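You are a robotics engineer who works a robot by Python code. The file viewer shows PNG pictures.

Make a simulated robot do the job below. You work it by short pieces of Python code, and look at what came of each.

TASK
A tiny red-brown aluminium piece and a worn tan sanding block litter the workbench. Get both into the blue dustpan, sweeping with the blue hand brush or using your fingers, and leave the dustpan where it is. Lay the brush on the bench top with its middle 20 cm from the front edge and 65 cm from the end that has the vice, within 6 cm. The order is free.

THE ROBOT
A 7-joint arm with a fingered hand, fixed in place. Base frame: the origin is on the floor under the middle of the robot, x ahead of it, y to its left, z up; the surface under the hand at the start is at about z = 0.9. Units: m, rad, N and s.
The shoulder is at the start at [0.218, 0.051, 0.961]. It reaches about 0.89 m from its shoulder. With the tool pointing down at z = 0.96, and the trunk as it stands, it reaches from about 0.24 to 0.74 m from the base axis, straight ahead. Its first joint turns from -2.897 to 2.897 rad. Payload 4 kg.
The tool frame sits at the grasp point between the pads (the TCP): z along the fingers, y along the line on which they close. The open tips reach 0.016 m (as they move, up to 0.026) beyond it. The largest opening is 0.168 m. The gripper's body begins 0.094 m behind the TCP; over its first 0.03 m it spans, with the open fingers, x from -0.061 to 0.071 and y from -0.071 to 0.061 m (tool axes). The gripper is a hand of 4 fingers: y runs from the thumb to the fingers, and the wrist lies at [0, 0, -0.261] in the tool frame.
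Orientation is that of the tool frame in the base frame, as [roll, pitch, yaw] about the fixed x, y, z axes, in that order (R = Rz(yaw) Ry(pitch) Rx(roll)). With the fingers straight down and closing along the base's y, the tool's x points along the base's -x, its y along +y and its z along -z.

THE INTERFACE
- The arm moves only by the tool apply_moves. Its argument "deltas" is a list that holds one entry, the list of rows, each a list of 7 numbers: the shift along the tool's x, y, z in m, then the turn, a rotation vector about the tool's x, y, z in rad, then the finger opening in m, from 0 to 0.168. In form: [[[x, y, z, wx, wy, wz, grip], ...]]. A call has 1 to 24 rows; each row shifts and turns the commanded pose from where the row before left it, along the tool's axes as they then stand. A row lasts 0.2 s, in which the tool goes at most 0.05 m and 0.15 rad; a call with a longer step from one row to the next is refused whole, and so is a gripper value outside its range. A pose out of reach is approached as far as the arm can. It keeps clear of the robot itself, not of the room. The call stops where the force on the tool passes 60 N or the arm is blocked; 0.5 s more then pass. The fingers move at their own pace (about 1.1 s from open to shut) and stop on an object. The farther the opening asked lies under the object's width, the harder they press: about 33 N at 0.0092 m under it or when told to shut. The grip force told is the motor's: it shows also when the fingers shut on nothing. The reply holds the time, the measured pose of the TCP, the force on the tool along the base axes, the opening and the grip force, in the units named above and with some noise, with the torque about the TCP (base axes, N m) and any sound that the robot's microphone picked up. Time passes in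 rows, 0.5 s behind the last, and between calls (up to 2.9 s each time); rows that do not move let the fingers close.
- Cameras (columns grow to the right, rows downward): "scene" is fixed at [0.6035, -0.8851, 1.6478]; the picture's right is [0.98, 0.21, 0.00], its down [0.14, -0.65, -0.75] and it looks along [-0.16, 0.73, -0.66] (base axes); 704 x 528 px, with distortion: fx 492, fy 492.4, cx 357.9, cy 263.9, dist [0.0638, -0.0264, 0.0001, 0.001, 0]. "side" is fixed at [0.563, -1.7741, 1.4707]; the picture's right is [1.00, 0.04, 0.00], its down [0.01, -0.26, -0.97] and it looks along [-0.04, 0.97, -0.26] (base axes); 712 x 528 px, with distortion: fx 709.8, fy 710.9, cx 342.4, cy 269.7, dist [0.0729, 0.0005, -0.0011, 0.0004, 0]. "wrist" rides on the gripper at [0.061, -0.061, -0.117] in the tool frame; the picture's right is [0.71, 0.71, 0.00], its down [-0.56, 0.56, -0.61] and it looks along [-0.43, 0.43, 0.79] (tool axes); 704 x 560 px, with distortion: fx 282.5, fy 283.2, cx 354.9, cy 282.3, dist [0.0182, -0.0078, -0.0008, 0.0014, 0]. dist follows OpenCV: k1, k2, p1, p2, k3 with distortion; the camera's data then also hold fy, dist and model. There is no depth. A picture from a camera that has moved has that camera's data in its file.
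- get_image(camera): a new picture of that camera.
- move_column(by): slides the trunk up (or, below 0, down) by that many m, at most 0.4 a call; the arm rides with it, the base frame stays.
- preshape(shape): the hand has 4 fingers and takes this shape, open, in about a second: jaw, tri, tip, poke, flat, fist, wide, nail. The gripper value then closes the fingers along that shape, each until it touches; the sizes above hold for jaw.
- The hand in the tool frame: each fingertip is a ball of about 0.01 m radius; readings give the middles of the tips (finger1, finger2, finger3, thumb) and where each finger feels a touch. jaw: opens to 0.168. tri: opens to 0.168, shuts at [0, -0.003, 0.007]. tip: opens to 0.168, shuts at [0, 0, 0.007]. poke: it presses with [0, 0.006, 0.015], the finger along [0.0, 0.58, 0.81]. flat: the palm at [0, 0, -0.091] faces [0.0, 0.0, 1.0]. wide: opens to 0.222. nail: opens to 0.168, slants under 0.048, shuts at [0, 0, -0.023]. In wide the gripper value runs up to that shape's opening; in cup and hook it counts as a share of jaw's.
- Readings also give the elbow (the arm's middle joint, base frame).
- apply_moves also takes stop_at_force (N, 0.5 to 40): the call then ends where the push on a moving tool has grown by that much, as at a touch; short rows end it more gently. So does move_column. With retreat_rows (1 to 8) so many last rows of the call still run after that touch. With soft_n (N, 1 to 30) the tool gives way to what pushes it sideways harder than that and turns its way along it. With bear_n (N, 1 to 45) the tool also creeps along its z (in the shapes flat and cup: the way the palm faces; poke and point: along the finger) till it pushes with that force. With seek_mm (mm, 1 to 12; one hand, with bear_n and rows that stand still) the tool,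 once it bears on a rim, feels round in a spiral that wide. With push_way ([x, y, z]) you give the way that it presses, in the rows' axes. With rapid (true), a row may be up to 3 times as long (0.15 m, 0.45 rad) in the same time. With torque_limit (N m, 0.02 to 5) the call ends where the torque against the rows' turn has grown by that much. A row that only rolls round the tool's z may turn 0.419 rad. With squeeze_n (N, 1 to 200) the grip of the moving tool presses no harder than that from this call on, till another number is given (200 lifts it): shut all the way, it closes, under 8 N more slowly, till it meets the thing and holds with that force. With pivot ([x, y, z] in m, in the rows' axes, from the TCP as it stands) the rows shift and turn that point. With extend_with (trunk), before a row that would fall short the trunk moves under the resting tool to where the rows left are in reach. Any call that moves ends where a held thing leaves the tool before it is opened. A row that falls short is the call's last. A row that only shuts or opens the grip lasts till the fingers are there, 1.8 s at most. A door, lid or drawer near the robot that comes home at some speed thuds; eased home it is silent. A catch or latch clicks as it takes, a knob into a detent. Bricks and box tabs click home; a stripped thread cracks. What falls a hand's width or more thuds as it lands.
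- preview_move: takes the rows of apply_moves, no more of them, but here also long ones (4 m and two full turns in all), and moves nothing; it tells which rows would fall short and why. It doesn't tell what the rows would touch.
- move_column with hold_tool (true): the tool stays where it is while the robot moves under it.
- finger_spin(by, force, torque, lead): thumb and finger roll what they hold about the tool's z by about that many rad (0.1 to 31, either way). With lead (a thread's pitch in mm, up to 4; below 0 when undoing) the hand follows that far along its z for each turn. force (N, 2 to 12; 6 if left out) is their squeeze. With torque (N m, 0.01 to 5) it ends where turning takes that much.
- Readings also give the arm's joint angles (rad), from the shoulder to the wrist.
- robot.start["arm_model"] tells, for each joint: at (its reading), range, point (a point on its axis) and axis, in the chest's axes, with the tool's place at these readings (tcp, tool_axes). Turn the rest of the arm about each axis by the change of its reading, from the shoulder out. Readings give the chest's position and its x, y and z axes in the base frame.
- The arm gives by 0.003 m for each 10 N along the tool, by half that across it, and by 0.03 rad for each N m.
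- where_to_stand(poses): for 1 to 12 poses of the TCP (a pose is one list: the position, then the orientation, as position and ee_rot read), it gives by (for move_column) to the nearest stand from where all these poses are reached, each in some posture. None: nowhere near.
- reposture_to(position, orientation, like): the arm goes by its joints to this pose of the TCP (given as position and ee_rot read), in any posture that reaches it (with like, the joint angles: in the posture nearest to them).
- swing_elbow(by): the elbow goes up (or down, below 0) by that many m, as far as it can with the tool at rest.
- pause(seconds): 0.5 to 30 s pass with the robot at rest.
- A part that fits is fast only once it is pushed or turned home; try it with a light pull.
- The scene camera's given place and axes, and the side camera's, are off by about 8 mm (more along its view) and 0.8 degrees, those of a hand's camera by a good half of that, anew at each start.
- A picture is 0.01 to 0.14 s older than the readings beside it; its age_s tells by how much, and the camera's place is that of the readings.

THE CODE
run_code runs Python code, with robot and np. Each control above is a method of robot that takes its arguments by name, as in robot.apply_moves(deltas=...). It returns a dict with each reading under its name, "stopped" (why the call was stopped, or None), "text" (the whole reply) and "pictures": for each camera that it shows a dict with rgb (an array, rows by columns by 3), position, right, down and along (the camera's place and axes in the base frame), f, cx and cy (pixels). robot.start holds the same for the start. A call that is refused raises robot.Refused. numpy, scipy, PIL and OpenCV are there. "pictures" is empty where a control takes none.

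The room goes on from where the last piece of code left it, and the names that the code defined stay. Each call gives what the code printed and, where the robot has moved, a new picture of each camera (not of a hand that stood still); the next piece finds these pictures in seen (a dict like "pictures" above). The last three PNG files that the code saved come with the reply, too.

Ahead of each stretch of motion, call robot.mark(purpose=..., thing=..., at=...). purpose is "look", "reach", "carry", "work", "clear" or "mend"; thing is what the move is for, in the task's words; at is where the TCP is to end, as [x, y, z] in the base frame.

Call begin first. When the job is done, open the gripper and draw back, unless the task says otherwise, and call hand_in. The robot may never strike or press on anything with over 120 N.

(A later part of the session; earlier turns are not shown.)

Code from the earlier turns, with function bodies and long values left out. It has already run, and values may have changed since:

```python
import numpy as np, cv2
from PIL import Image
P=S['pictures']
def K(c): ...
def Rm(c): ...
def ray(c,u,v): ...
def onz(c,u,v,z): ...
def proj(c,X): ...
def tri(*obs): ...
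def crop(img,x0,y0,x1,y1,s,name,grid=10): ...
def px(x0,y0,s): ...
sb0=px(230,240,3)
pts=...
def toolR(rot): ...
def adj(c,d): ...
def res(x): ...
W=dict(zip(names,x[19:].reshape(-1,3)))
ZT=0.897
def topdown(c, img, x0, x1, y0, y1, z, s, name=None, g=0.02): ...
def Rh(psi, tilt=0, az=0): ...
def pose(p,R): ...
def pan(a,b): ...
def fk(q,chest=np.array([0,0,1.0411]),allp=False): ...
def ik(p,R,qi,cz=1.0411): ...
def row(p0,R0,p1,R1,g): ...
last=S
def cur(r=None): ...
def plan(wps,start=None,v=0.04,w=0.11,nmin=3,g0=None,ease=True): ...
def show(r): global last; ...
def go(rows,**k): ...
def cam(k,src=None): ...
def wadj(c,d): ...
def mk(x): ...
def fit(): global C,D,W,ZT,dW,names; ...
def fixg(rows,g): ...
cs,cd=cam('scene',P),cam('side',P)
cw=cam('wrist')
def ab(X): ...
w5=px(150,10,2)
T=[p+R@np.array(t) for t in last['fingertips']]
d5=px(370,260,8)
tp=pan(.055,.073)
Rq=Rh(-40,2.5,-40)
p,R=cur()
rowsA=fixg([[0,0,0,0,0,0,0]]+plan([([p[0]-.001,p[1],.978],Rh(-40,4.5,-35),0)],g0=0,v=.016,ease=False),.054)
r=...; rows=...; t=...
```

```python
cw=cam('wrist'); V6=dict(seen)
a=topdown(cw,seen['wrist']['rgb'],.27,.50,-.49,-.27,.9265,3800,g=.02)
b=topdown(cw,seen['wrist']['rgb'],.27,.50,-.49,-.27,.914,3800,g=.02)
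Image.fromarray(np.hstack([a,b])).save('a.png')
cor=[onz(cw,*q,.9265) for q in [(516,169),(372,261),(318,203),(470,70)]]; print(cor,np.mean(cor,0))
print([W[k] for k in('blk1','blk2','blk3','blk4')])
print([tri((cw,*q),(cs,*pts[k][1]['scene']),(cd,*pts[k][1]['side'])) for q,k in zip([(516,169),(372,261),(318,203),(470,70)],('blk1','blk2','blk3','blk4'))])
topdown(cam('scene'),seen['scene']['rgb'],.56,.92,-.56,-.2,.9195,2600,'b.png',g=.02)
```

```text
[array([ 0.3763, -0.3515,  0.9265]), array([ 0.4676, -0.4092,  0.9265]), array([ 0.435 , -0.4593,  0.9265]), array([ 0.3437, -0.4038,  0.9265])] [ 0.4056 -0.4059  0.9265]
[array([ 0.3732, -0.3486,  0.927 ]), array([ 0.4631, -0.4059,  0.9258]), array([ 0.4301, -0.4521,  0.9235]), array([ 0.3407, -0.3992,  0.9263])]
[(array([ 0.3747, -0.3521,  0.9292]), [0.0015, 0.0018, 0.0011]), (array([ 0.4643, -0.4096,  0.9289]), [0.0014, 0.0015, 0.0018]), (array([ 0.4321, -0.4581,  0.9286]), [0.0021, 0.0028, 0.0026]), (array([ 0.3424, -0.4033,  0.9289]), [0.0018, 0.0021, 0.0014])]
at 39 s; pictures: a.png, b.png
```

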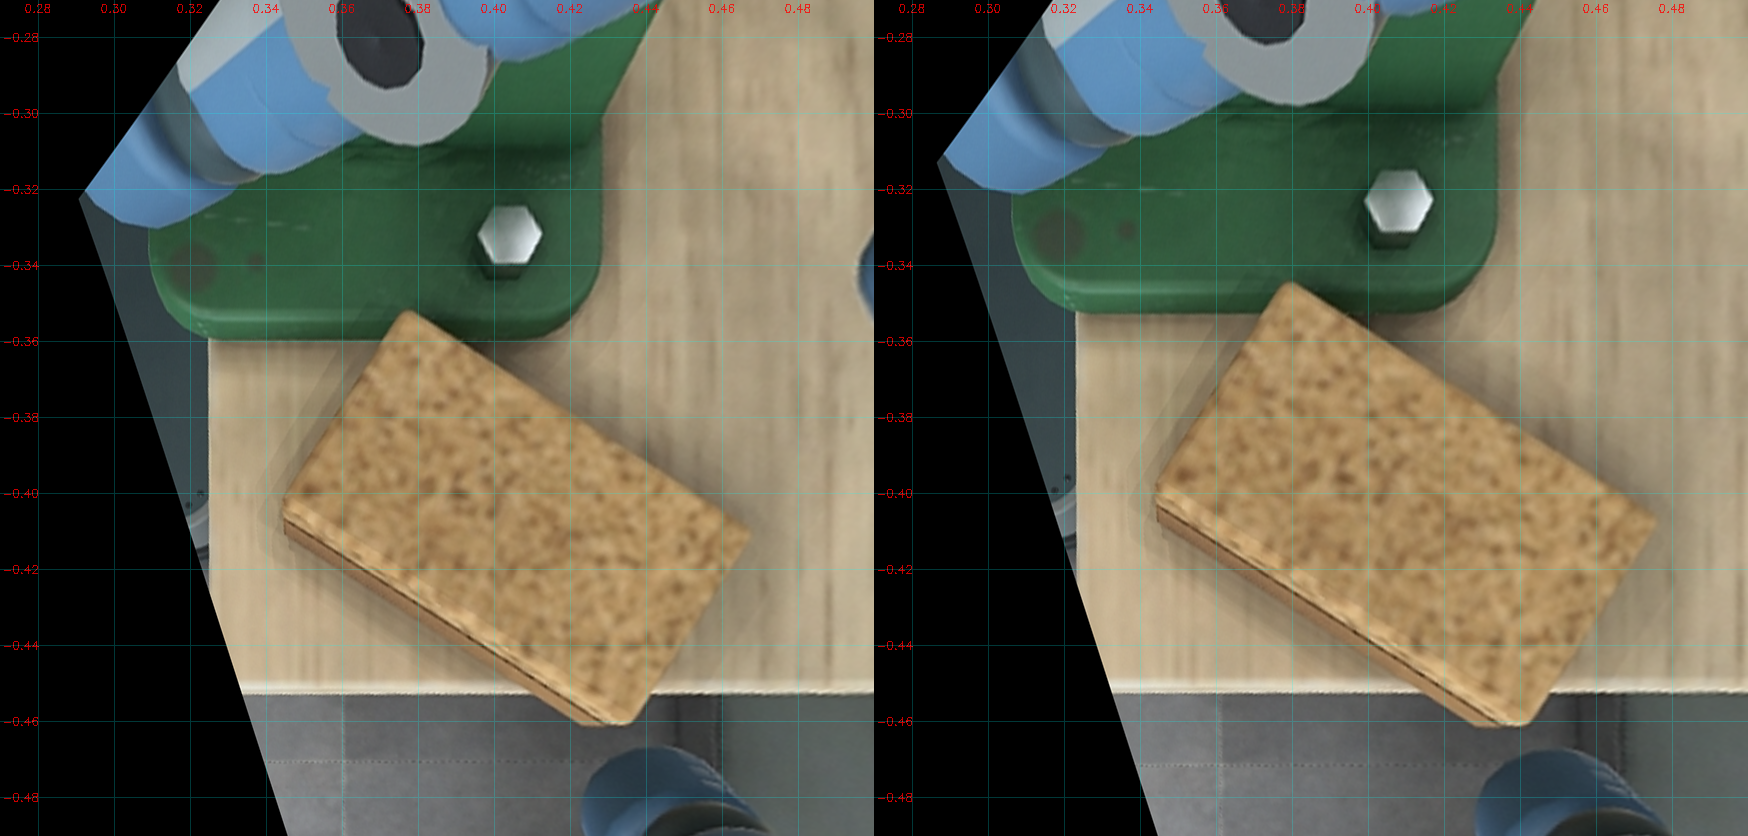

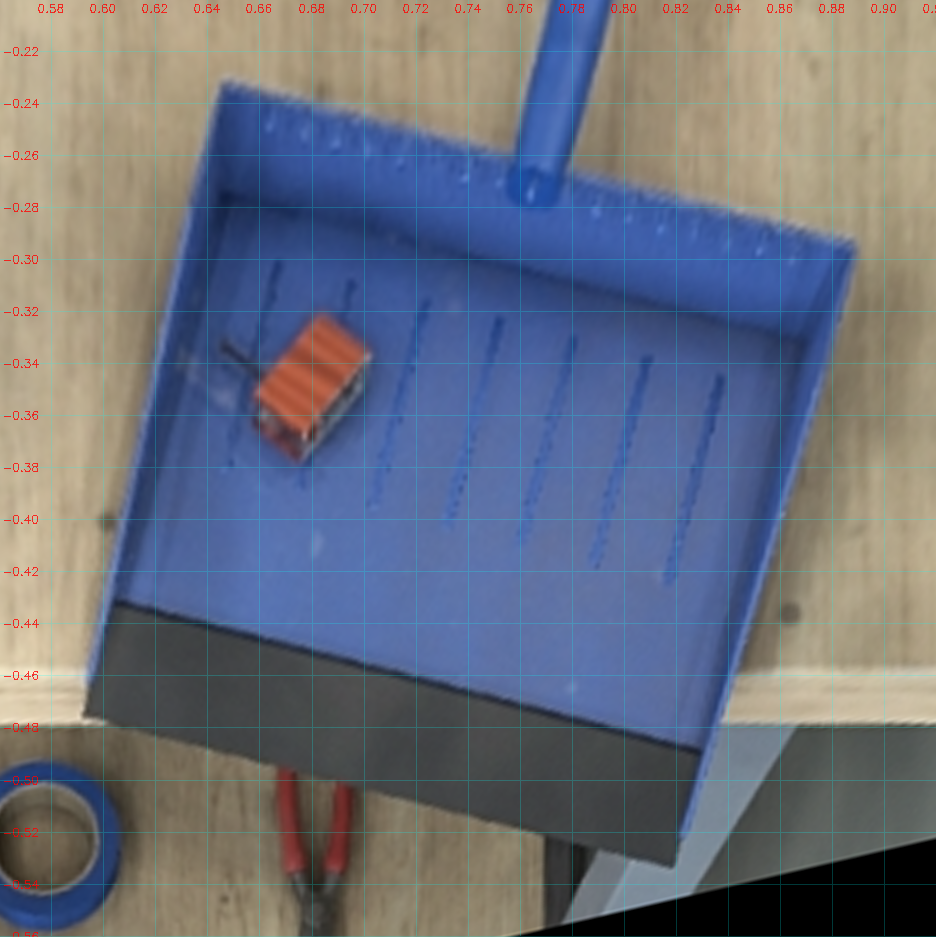

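```python
PB=np.array([.4092,-.4085,.925]); Rk=Rh(-27.5,5,-27.5)
robot.mark(purpose='reach',thing='tan sanding block',at=list(map(float,PB)))
r=go(fixg(plan([(PB+[.004,-.003,.043],Rk,0),(PB+[0,0,.023],Rk,0)],g0=0,v=.016),.086))
e=cur()[0]-(PB+[0,0,.023]); print('err',e)
if not r['stopped'] and np.linalg.norm(e)<.005:
    r=go(fixg(plan([(PB,Rk,0)],g0=0,v=.005,ease=False),.086),stop_at_force=3)
    if not r['stopped'] and 'touch' not in r['text']:
        r=go([[0,0,0,0,0,0,.048],[0,0,0,0,0,0,.048],[0,0,0,0,0,0,.048]],squeeze_n=9)
```

```text
time_s: 40.5
position: [0.4089, -0.4091, 0.9479]
ee_rot: [-3.131, 0.087, 2.667]
contact_force: [0.1, 0.7, -0.3]
ft_torque: [-0.01, -0.02, -0.01]
width: 0.0859
finger_force: 0.1
shape: tip
fingertips: [[0.1242, 0.0004, -0.0121], [-0.0006, 0.0521, 0.0069], [-0.1238, 0.0004, -0.0132], [-0.0003, -0.0525, 0.0067]]
joint angles: [0.391, 0.707, 0.326, 1.831, -0.07, 0.906, -2.136]
elbow: [0.2635, -0.1654, 1.3359]
joints allow a turn about the tool's z of: [5.061, -0.873]
trunk travel left (down, up): [-0.585, 0.005]
chest position: [0.0009, 0.0008, 1.0997]
chest axes: [[1.0, 0.0, 0.0], [0.0, 1.0, 0.0001], [0.0, -0.0001, 1.0]]
tips base [[ 0.2982 -0.3516  0.9492]
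 [ 0.4338 -0.3634  0.9405]
 [ 0.5178 -0.4645  0.9718]
 [ 0.3856 -0.4562  0.9418]]
err [-0.0003 -0.0006 -0.0001]
time_s: 41.8
position: [0.4094, -0.4058, 0.9249]
ee_rot: [3.14, 0.091, 2.664]
contact_force: [0.5, 0.1, -0.9]
ft_torque: [0.0, 0.0, 0.01]
width: 0.0859
finger_force: 0.0
shape: tip
fingertips: [[0.1242, 0.0004, -0.0121], [-0.0006, 0.0521, 0.0069], [-0.1238, 0.0004, -0.0132], [-0.0003, -0.0525, 0.0067]]
joint angles: [0.346, 0.775, 0.386, 1.838, -0.084, 0.846, -2.15]
elbow: [0.2757, -0.1723, 1.3334]
joints allow a turn about the tool's z of: [5.061, -0.873]
trunk travel left (down, up): [-0.585, 0.005]
chest position: [0.0001, -0.0001, 1.1008]
chest axes: [[1.0, 0.0, -0.0001], [0.0, 1.0, 0.0001], [0.0001, -0.0001, 1.0]]
tips base [[ 0.2988 -0.3481  0.9257]
 [ 0.4344 -0.3601  0.9182]
 [ 0.518  -0.4616  0.9493]
 [ 0.3861 -0.4528  0.9182]]
time_s: 43.6
position: [0.4094, -0.4057, 0.925]
ee_rot: [3.14, 0.091, 2.664]
contact_force: [0.2, -0.6, 1.0]
mean force: [0.17, -0.05, 0.1]
ft_torque: [0.04, 0.0, 0.01]
width: 0.0592
finger_force: 8.8
shape: tip
fingertips: [[0.1052, 0.0004, 0.0024], [0.0004, 0.0382, 0.0053], [-0.1056, -0.0004, 0.0021], [-0.0002, -0.0379, 0.006]]
touch: [-, [0.001, 0.0308, 0.0052], -, [-0.001, -0.0316, 0.0057]]
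joint angles: [0.346, 0.775, 0.386, 1.838, -0.082, 0.846, -2.15]
elbow: [0.2757, -0.1723, 1.3334]
joints allow a turn about the tool's z of: [5.061, -0.873]
trunk travel left (down, up): [-0.585, 0.005]
chest position: [0.0, -0.0001, 1.1008]
chest axes: [[1.0, 0.0, 0.0], [0.0, 1.0, 0.0001], [0.0, -0.0001, 1.0]]
tips base [[ 0.3167 -0.3573  0.9131]
 [ 0.427  -0.3718  0.9197]
 [ 0.5028 -0.4545  0.9325]
 [ 0.3926 -0.4397  0.919 ]]
at 44 s; pictures: scene, wrist, side
```

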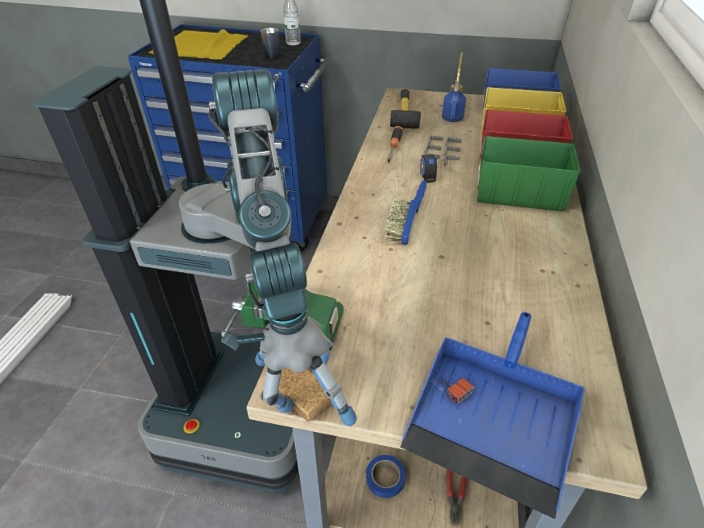

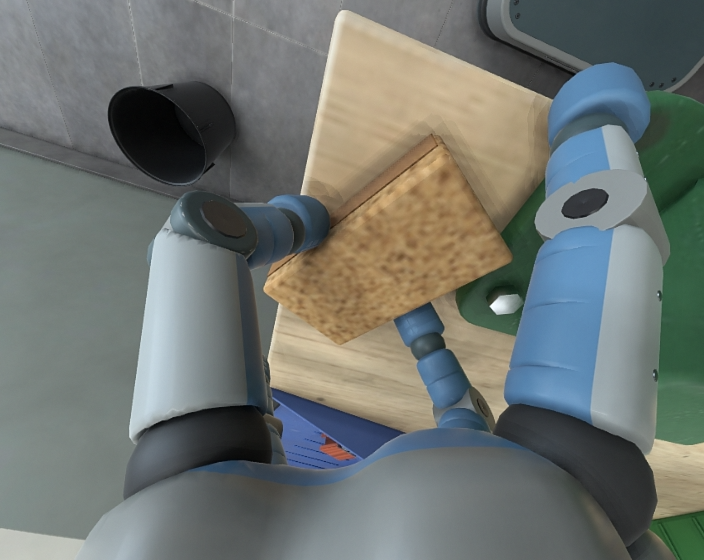

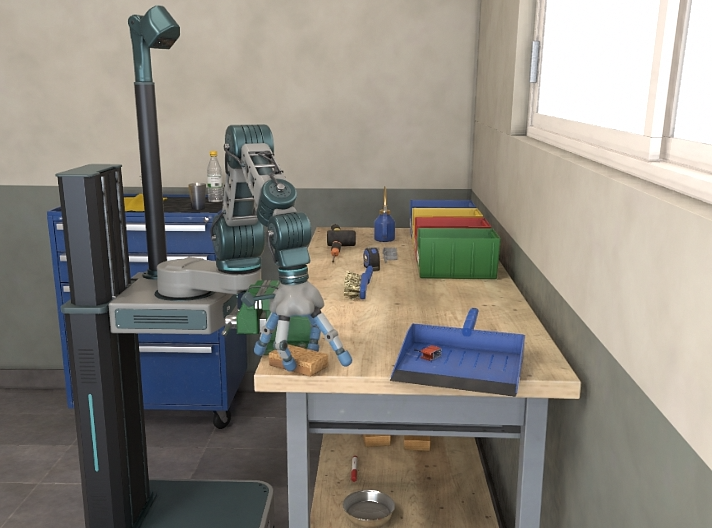

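```python
cw=cam('wrist'); p,R=cur()
cor=np.array([onz(cw,*q,.9275) for q in [(513,261),(339,346),(263,288),(443,145)]]); print(cor,cor.mean(0))
BT=(np.vstack([cor,cor-[0,0,.027]])-p)@R; print(BT)
dl=cor[1]-cor[0]+cor[2]-cor[3]; hb=np.degrees(np.arctan2(dl[1],dl[0])); print('heading',hb)
psi=-27.5+(-12-hb); tp=pan(.075,.133); print(psi,tp)
for tl,z in((9.5,.933),(11.5,.972)):
    Rq=Rh(psi,tl,-26); X=np.r_[tp,z]
    print(tl,ik(X,Rq,np.array(last['joint angles']),1.1008))
    for c in BT[4:]: Y=X+Rq@c; print('  ',ab(Y),round(Y[2],4))
    for c in last['fingertips']: Y=X+Rq@np.array(c); print('  tip',ab(Y),round(Y[2],4))
Rq=Rh(psi,11.5,-26)
rows=fixg(plan([(p+[.004,-.005,.032],R,0),([.46,-.42,.985],Rh(-24,5.5,-27),0),([.61,-.415,.99],Rh(psi-3,10,-26),0),([tp[0]-.012,tp[1],.982],Rq,0),([tp[0],tp[1],.97],Rq,0)],g0=0,v=.028),.048)
print(len(rows),plan.pts)
t=robot.preview_move(deltas=[rows])['text']; print(t)
```

```text
[[ 0.3762 -0.3497  0.9275]
 [ 0.469  -0.4062  0.9275]
 [ 0.435  -0.4577  0.9275]
 [ 0.3426 -0.4042  0.9275]] [ 0.4057 -0.4045  0.9275]
[[ 0.0547  0.0344 -0.0075]
 [-0.0532  0.027   0.0024]
 [-0.0467 -0.0344  0.0017]
 [ 0.0596 -0.0294 -0.008 ]
 [ 0.0572  0.0344  0.0194]
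 [-0.0507  0.0269  0.0293]
 [-0.0443 -0.0345  0.0286]
 [ 0.062  -0.0294  0.0189]]
heading -30.688936945378057
-8.811063054621943 [ 0.6862 -0.4072]
9.5 (array([ 0.4882,  0.1399,  1.1102,  0.5682, -0.1059,  1.2982, -1.9408]), np.float64(6.273344269555838e-05))
   [0.0188 0.1051] 0.9031
   [0.1271 0.1022] 0.9108
   [0.1263 0.1638] 0.9135
   [0.0198 0.169 ] 0.906
  tip [-0.028   0.1431] 0.914
  tip [0.0719 0.0952] 0.9258
  tip [0.1791 0.123 ] 0.9476
  tip [0.0797 0.1709] 0.929
11.5 (array([ 0.491 ,  0.1449,  1.0281,  0.5912, -0.1464,  1.322 , -1.9074]), np.float64(6.060249996189452e-05))
   [0.0198 0.1053] 0.94
   [0.1278 0.1023] 0.9514
   [0.1269 0.164 ] 0.9544
   [0.0208 0.1692] 0.9434
  tip [-0.0273  0.1432] 0.9496
  tip [0.0722 0.0953] 0.9645
  tip [0.1786 0.1229] 0.9901
  tip [0.0798 0.1709] 0.9684
14 [[ 0.4097 -0.4069  0.9339]
 [ 0.412  -0.4096  0.9515]
 [ 0.4269 -0.4153  0.9721]
 [ 0.4508 -0.4195  0.9833]
 [ 0.4775 -0.4199  0.9863]
 [ 0.5044 -0.4194  0.9877]
 [ 0.5313 -0.4186  0.9888]
 [ 0.5581 -0.4176  0.9895]
 [ 0.585  -0.4163  0.9899]
 [ 0.6119 -0.4149  0.99  ]
 [ 0.6385 -0.4115  0.9885]
 [ 0.6649 -0.4077  0.9844]
 [ 0.6807 -0.4072  0.9771]
 [ 0.6862 -0.4072  0.97  ]]
every row is in reach
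fingertips at the last pose, as now bent (base frame): [[0.585, -0.394, 0.949], [0.693, -0.372, 0.962], [0.788, -0.425, 0.988], [0.681, -0.447, 0.967]]
at 44 s; pictures: scene, wrist, side
```

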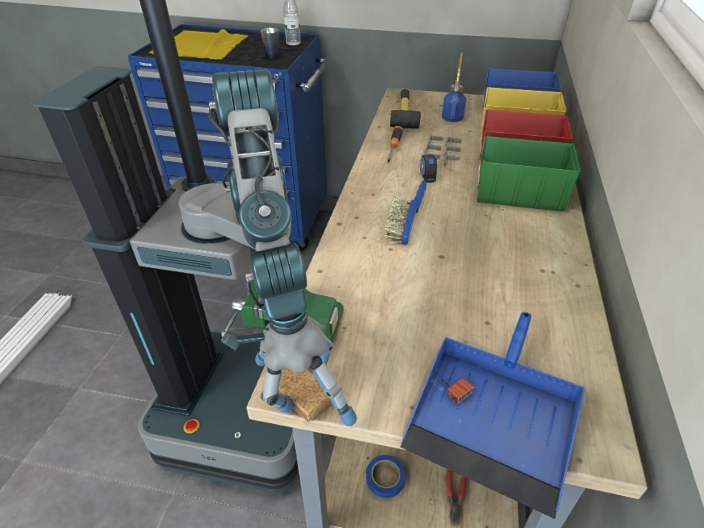

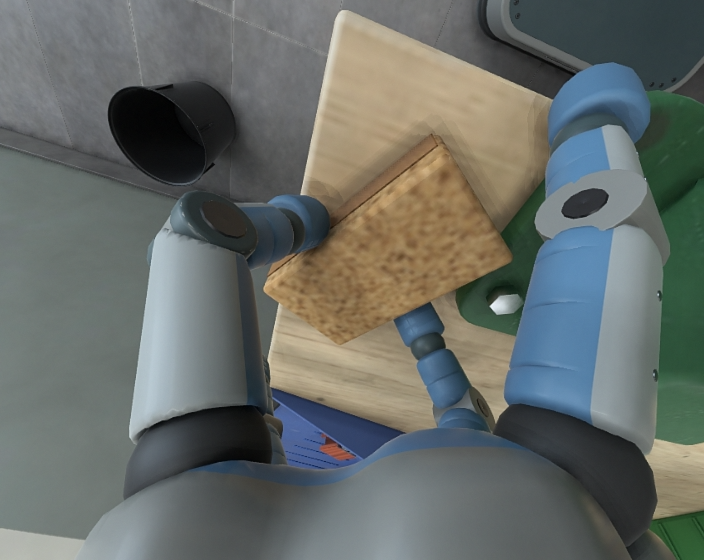

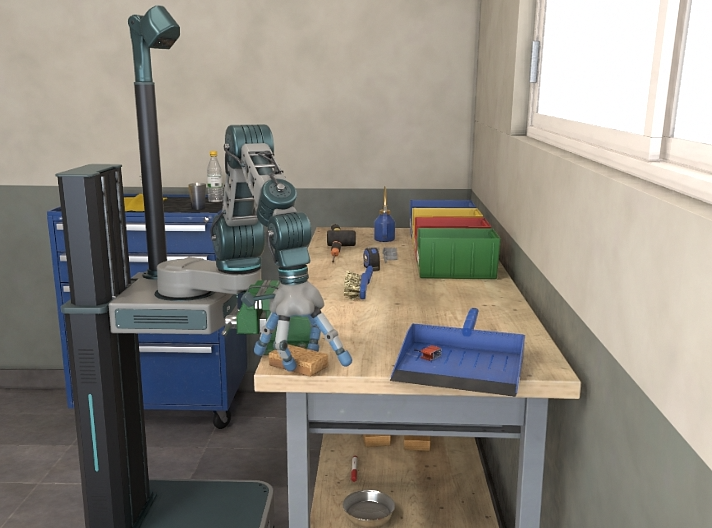

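```python
robot.mark(purpose='carry',thing='tan sanding block',at=[float(tp[0]),float(tp[1]),0.934])
r=go(rows)
```

```text
time_s: 47.0
position: [0.6855, -0.4101, 0.9696]
ee_rot: [-3.084, 0.193, 2.993]
contact_force: [-0.2, 0.0, -0.8]
ft_torque: [-0.01, -0.03, -0.05]
width: 0.0591
finger_force: 9.8
shape: tip
fingertips: [[0.0972, -0.0004, 0.005], [0.0004, 0.0382, 0.0053], [-0.0981, 0.0004, 0.0056], [-0.0002, -0.0379, 0.006]]
touch: [-, [0.0012, 0.031, 0.0058], -, [-0.0003, -0.0314, 0.0062]]
joint angles: [0.501, 0.14, 1.037, 0.585, -0.164, 1.321, -1.895]
elbow: [0.4024, -0.227, 1.2039]
joints allow a turn about the tool's z of: [4.887, -1.396]
trunk travel left (down, up): [-0.585, 0.005]
chest position: [0.0001, -0.0001, 1.1008]
chest axes: [[1.0, 0.0, -0.0001], [0.0, 1.0, 0.0001], [0.0001, -0.0001, 1.0]]
tips base [[ 0.592  -0.3968  0.9461]
 [ 0.6921 -0.3728  0.9622]
 [ 0.7818 -0.4244  0.9829]
 [ 0.6808 -0.448   0.9659]]
at 47 s; pictures: scene, wrist, side
```

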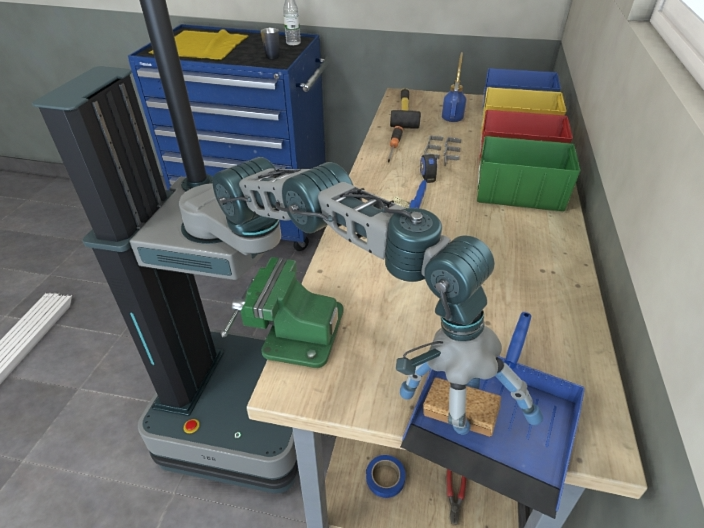

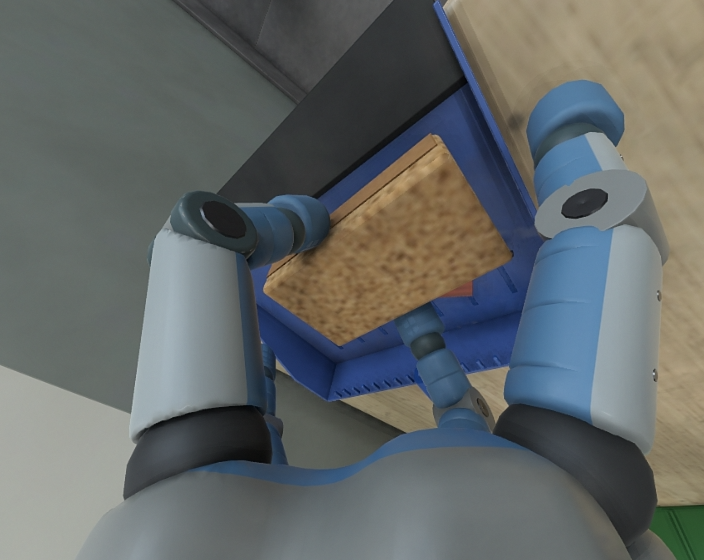

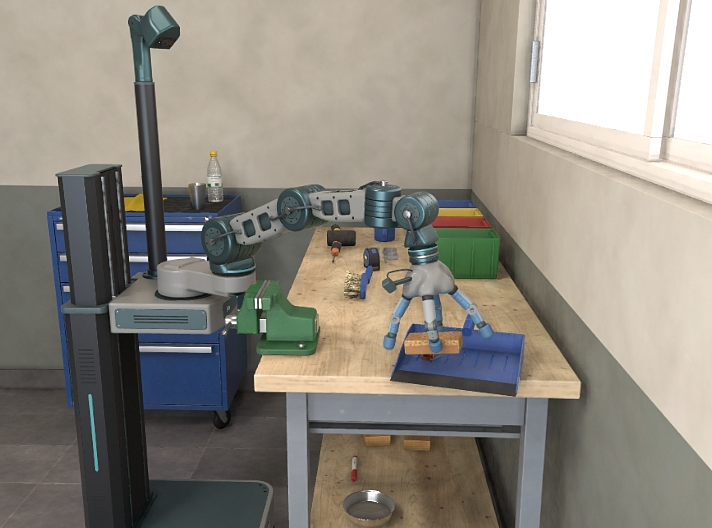

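```python
cw=cam('wrist'); p,R=cur(); print(ab(p))
crop(seen['wrist']['rgb'],400,0,600,330,3,'a.png',20)
print('knot',onz(cw,515,123,ZT),'(earlier 0.6045,-0.393 wrist; 0.6008,-0.3869 scene)')
print('lip back',ab(onz(cw,467,84,.9045)),ab(onz(cw,330,187,.9045)))
print('wall foot',[ab(onz(cw,*q,.900)) for q in [(441,8),(490,108),(533,200)]])
print('piece back corner',ab(onz(cw,471,294,.9195)))
```

```text
[0.075 0.136]
knot [ 0.6047 -0.3886  0.8996] (earlier 0.6045,-0.393 wrist; 0.6008,-0.3869 scene)
lip back [0.003  0.1666] [0.0936 0.1682]
wall foot [array([-0.0002,  0.1977]), array([-0.0015,  0.1493]), array([-0.0022,  0.0878])]
piece back corner [0.0551 0.0506]
at 47 s; pictures: a.png
```

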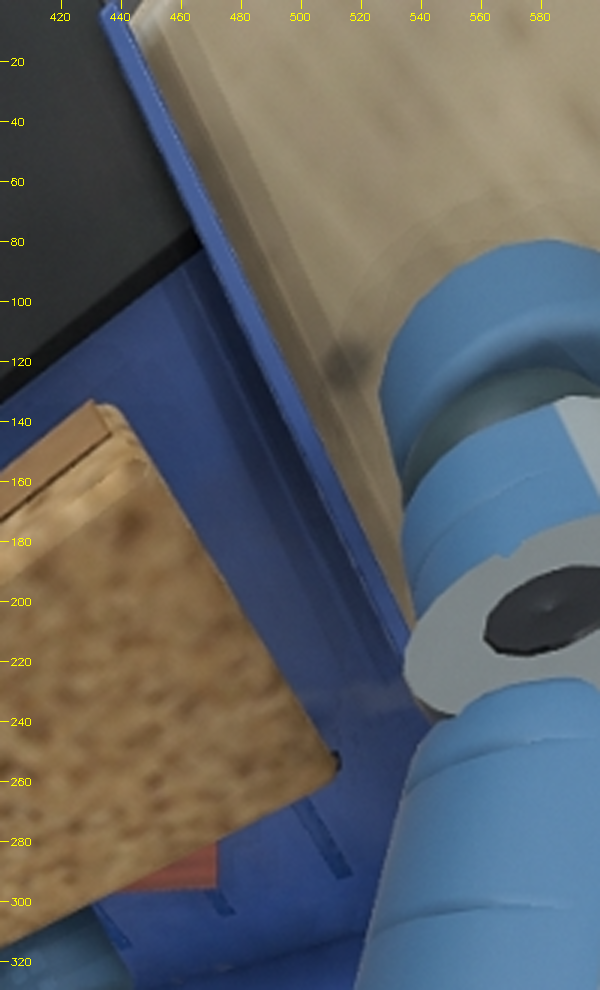

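```python
t1=pan(.072,.135); t2=pan(.072,.116)
robot.mark(purpose='carry',thing='tan sanding block',at=[float(t2[0]),float(t2[1]),0.932])
R1_=Rh(psi,9.6,-24); R2_=Rh(psi,8.6,-22)
rows=fixg(plan([([*t1,.950],Rh(psi,10.3,-25),0),([*pan(.072,.133),.9375],R1_,0),([*pan(.072,.119),.9355],R2_,0),([*t2,.9315],R2_,0)],g0=0,v=.005,ease=False),.048)
print(len(rows),[np.r_[ab(q),q[2]] for q in plan.pts])
t=robot.preview_move(deltas=[rows])['text']; print(t)
if t.startswith('every'): r=go(rows,stop_at_force=3); print(ab(cur()[0]))
```

```text
11 [array([0.0739, 0.136 , 0.965 ]), array([0.0731, 0.1358, 0.9604]), array([0.0724, 0.1355, 0.9557]), array([0.072 , 0.1351, 0.951 ]), array([0.072 , 0.1346, 0.9463]), array([0.072 , 0.1341, 0.9416]), array([0.072 , 0.1326, 0.9373]), array([0.072 , 0.128 , 0.9366]), array([0.072 , 0.1233, 0.9363]), array([0.072 , 0.1187, 0.9353]), array([0.072 , 0.116 , 0.9315])]
every row is in reach
fingertips at the last pose, as now bent (base frame): [[0.593, -0.375, 0.913], [0.695, -0.352, 0.925], [0.785, -0.404, 0.942], [0.683, -0.427, 0.928]]
time_s: 49.6
position: [0.6884, -0.3887, 0.9323]
ee_rot: [-3.103, 0.148, 2.993]
contact_force: [-0.4, 0.2, 0.0]
ft_torque: [0.01, -0.03, 0.01]
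width: 0.0591
finger_force: 9.3
shape: tip
fingertips: [[0.0972, -0.0004, 0.005], [0.0004, 0.0382, 0.0053], [-0.0981, 0.0004, 0.0056], [-0.0002, -0.0379, 0.006]]
touch: [-, [-0.0006, 0.0309, 0.0064], -, [0.0003, -0.0314, 0.0062]]
joint angles: [0.457, 0.154, 1.061, 0.66, -0.108, 1.269, -1.923]
elbow: [0.4116, -0.2108, 1.1964]
joints allow a turn about the tool's z of: [4.887, -1.047]
trunk travel left (down, up): [-0.585, 0.005]
chest position: [0.0002, 0.0001, 1.1007]
chest axes: [[1.0, 0.0, -0.0002], [0.0, 1.0, -0.0001], [0.0002, 0.0001, 1.0]]
tips base [[ 0.594  -0.3752  0.913 ]
 [ 0.6946 -0.3512  0.9255]
 [ 0.7852 -0.403   0.9412]
 [ 0.6836 -0.4265  0.9278]]
[0.0725 0.1145]
at 50 s; pictures: scene, wrist, side
```

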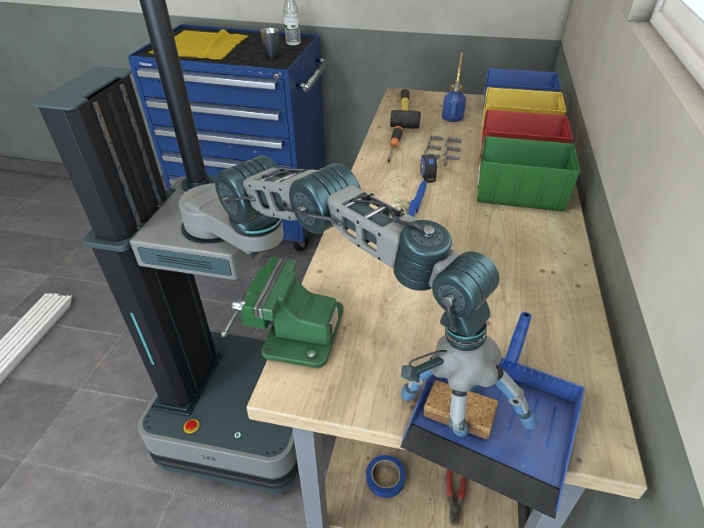

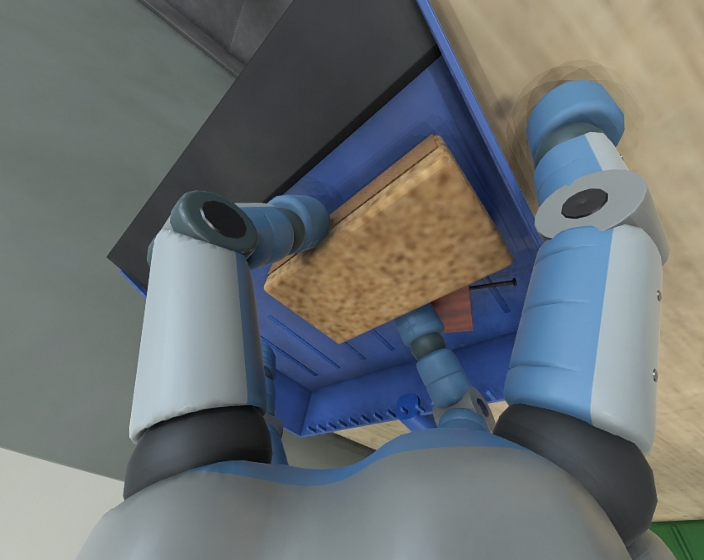

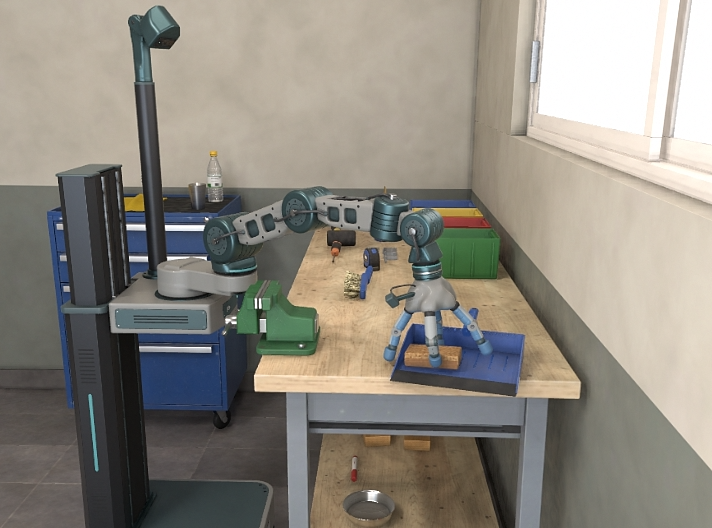

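```python
p,R=cur()
robot.mark(purpose='clear',thing='tan sanding block',at=[0.58,-0.28,1.12])
rowsA=fixg([[0,0,0,0,0,0,0]]+plan([([p[0]-.002,p[1]+.0005,.975],Rh(psi,10.5,-24),0)],g0=0,v=.015,ease=False),.076)
st=plan.end
rowsB=plan([([.668,-.375,1.025],Rh(psi,10,-24),0),([.58,-.28,1.12],Rh(psi,4,-24),0)],start=st,g0=0,v=.036)
fixg(rowsB,.168); rowsB[0][6]=.076
t=robot.preview_move(deltas=[rowsA+rowsB])['text']; print(t)
if t.startswith('every'): r=go(rowsA+rowsB)
```

```text
every row is in reach
fingertips at the last pose, as now bent (base frame): [[0.485, -0.266, 1.11], [0.587, -0.243, 1.115], [0.678, -0.296, 1.122], [0.575, -0.319, 1.116]]
time_s: 53.4
position: [0.5813, -0.2806, 1.1211]
ee_rot: [-3.125, 0.063, 2.984]
contact_force: [0.1, -0.3, 0.3]
ft_torque: [-0.02, -0.01, 0.03]
width: 0.1672
finger_force: 0.2
shape: tip
fingertips: [[0.1239, 0.0003, -0.0115], [-0.0001, 0.0931, 0.0062], [-0.1241, 0.0004, -0.0133], [0.0005, -0.0939, 0.0067]]
joint angles: [0.674, -0.201, 0.382, 1.133, -0.272, 1.56, -1.614]
elbow: [0.3055, -0.1648, 1.3313]
joints allow a turn about the tool's z of: [5.411, -1.396]
trunk travel left (down, up): [-0.585, 0.005]
chest position: [0.0003, 0.0002, 1.099]
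chest axes: [[1.0, 0.0, 0.0001], [0.0, 1.0, 0.0002], [-0.0001, -0.0002, 1.0]]
tips base [[ 0.4585 -0.2606  1.1248]
 [ 0.5965 -0.1889  1.1134]
 [ 0.7029 -0.2993  1.1422]
 [ 0.5664 -0.3734  1.1159]]
at 53 s; pictures: scene, wrist, side
```

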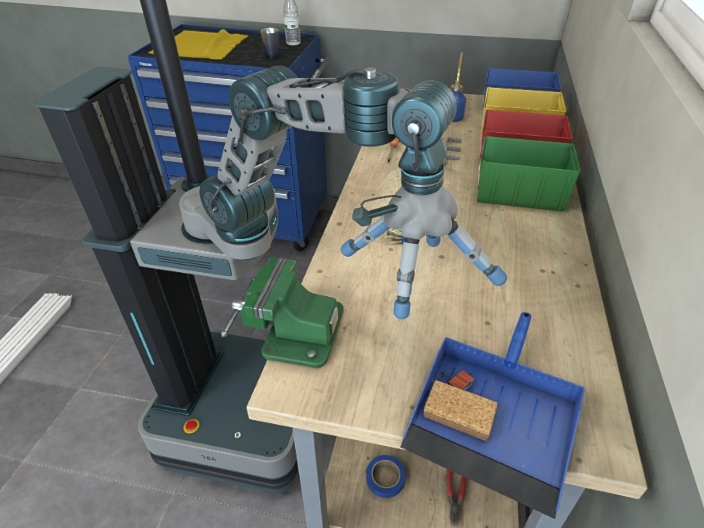

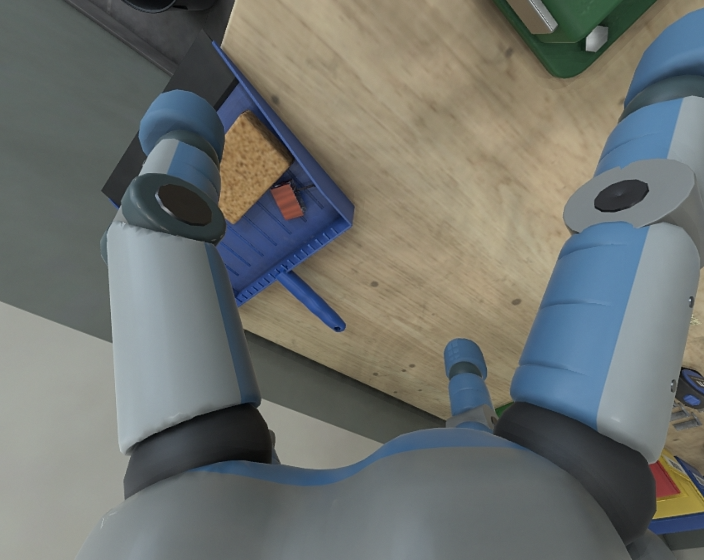

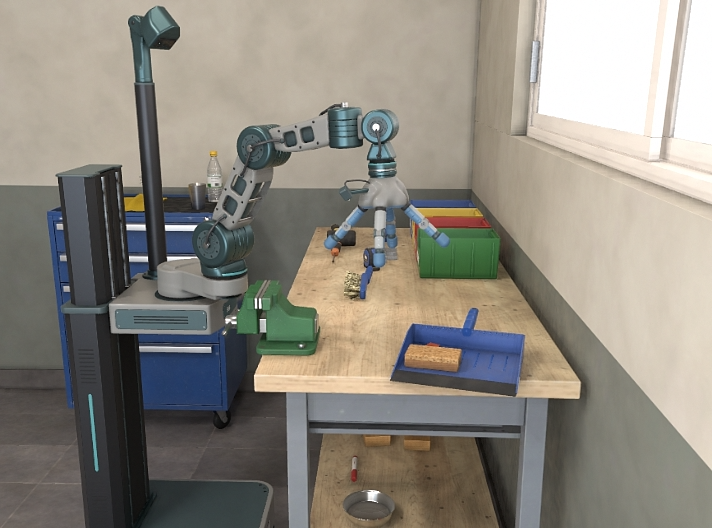

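```python
a=topdown(cam('scene',V6),V6['scene']['rgb'],.3,.7,0.0,.45,.917,1800,g=.05)
Image.fromarray(a).save('a.png')
im=V6['scene']['rgb'].astype(int); m=(im[...,2]-im[...,0]>45); m[:178]=0; m[250:]=0; m[:,:395]=0; m[:,432:]=0
vv,uu=np.nonzero(m); Q=np.array([onz(cs,u,v,.917) for u,v in zip(uu,vv)])
print('blue part',Q.min(0),Q.max(0))
mid=np.array([(0.474+Q[:,0].max())/2,(Q[:,1].min()+Q[:,1].max())/2]); print('from front',mid[0]-W['c1'][0],'from end',mid[1]-W['c1'][1])
d=np.abs(seen['scene']['rgb'].astype(int)-P['scene']['rgb']).astype('u1'); d2=np.abs(seen['side']['rgb'].astype(int)-P['side']['rgb']).astype('u1')
Image.fromarray(np.hstack([d,d2])).save('b.png')
crop(seen['scene']['rgb'],390,300,600,525,4,'c.png',20)
```

```text
blue part [0.5176 0.0453 0.917 ] [0.5485 0.3397 0.917 ]
from front 0.19164749976847612 from end 0.6390604543762048
at 53 s; pictures: a.png, b.png, c.png
```

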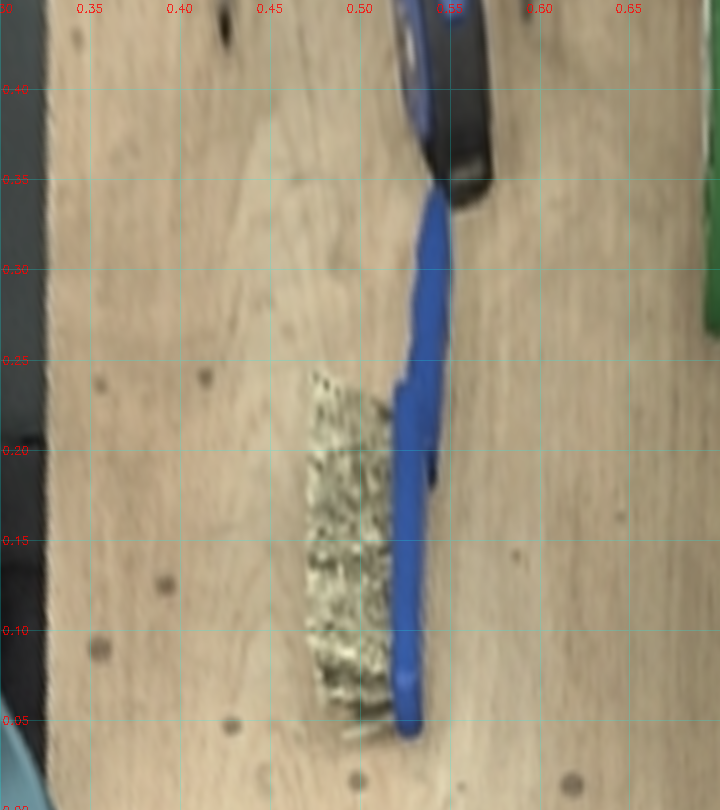

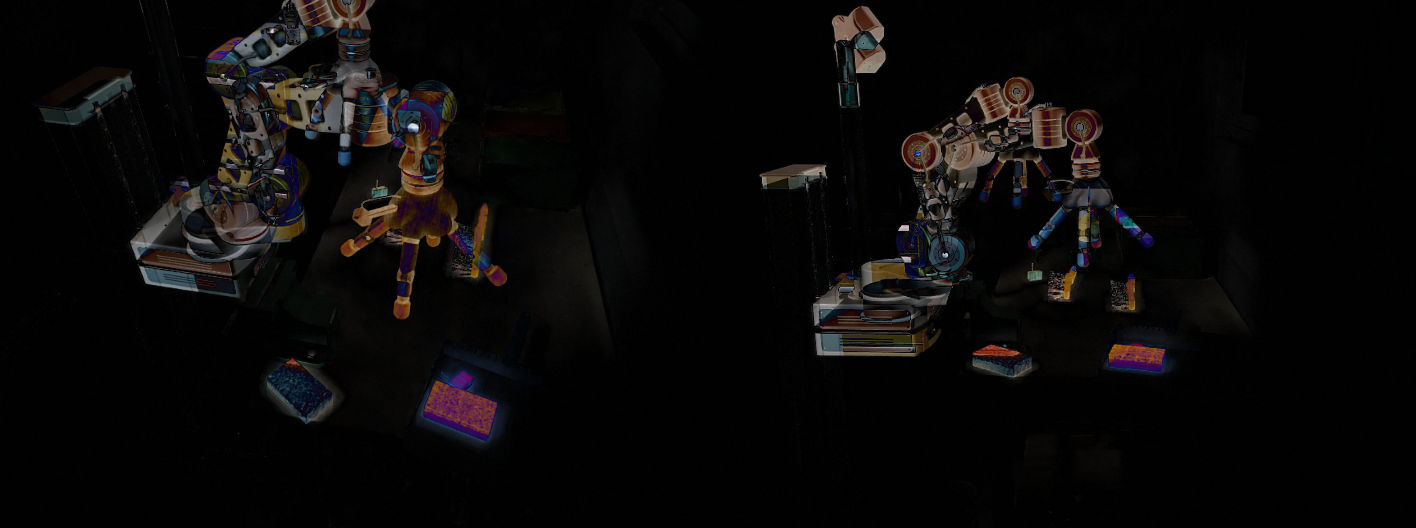

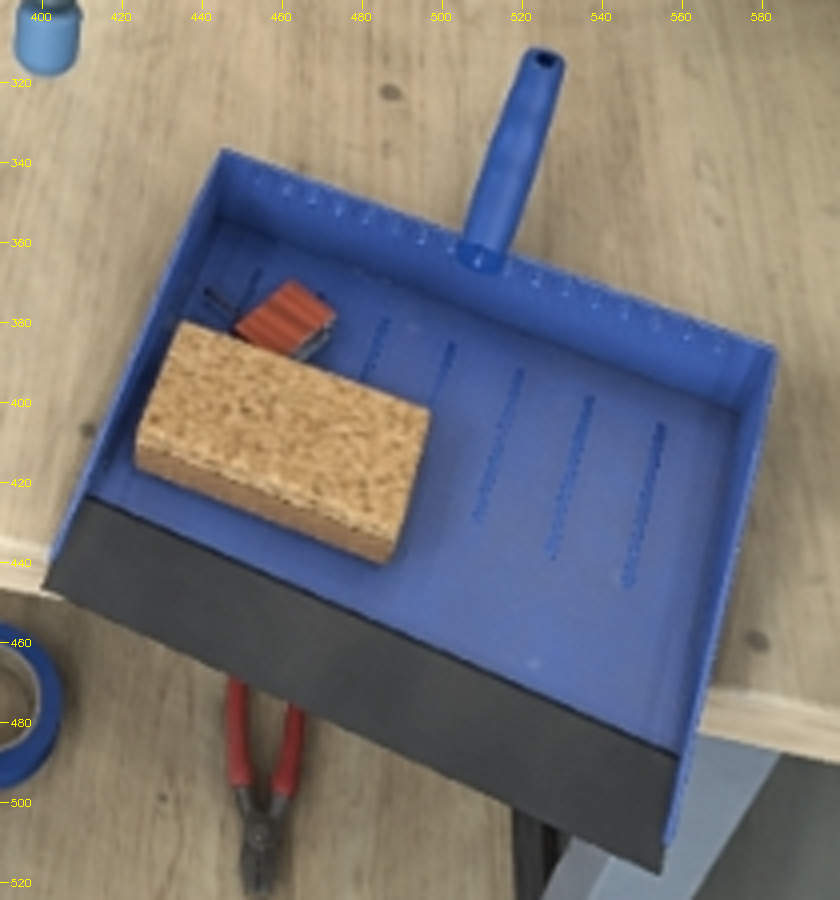

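Request:
hand_in()

```text
Handed in.
```

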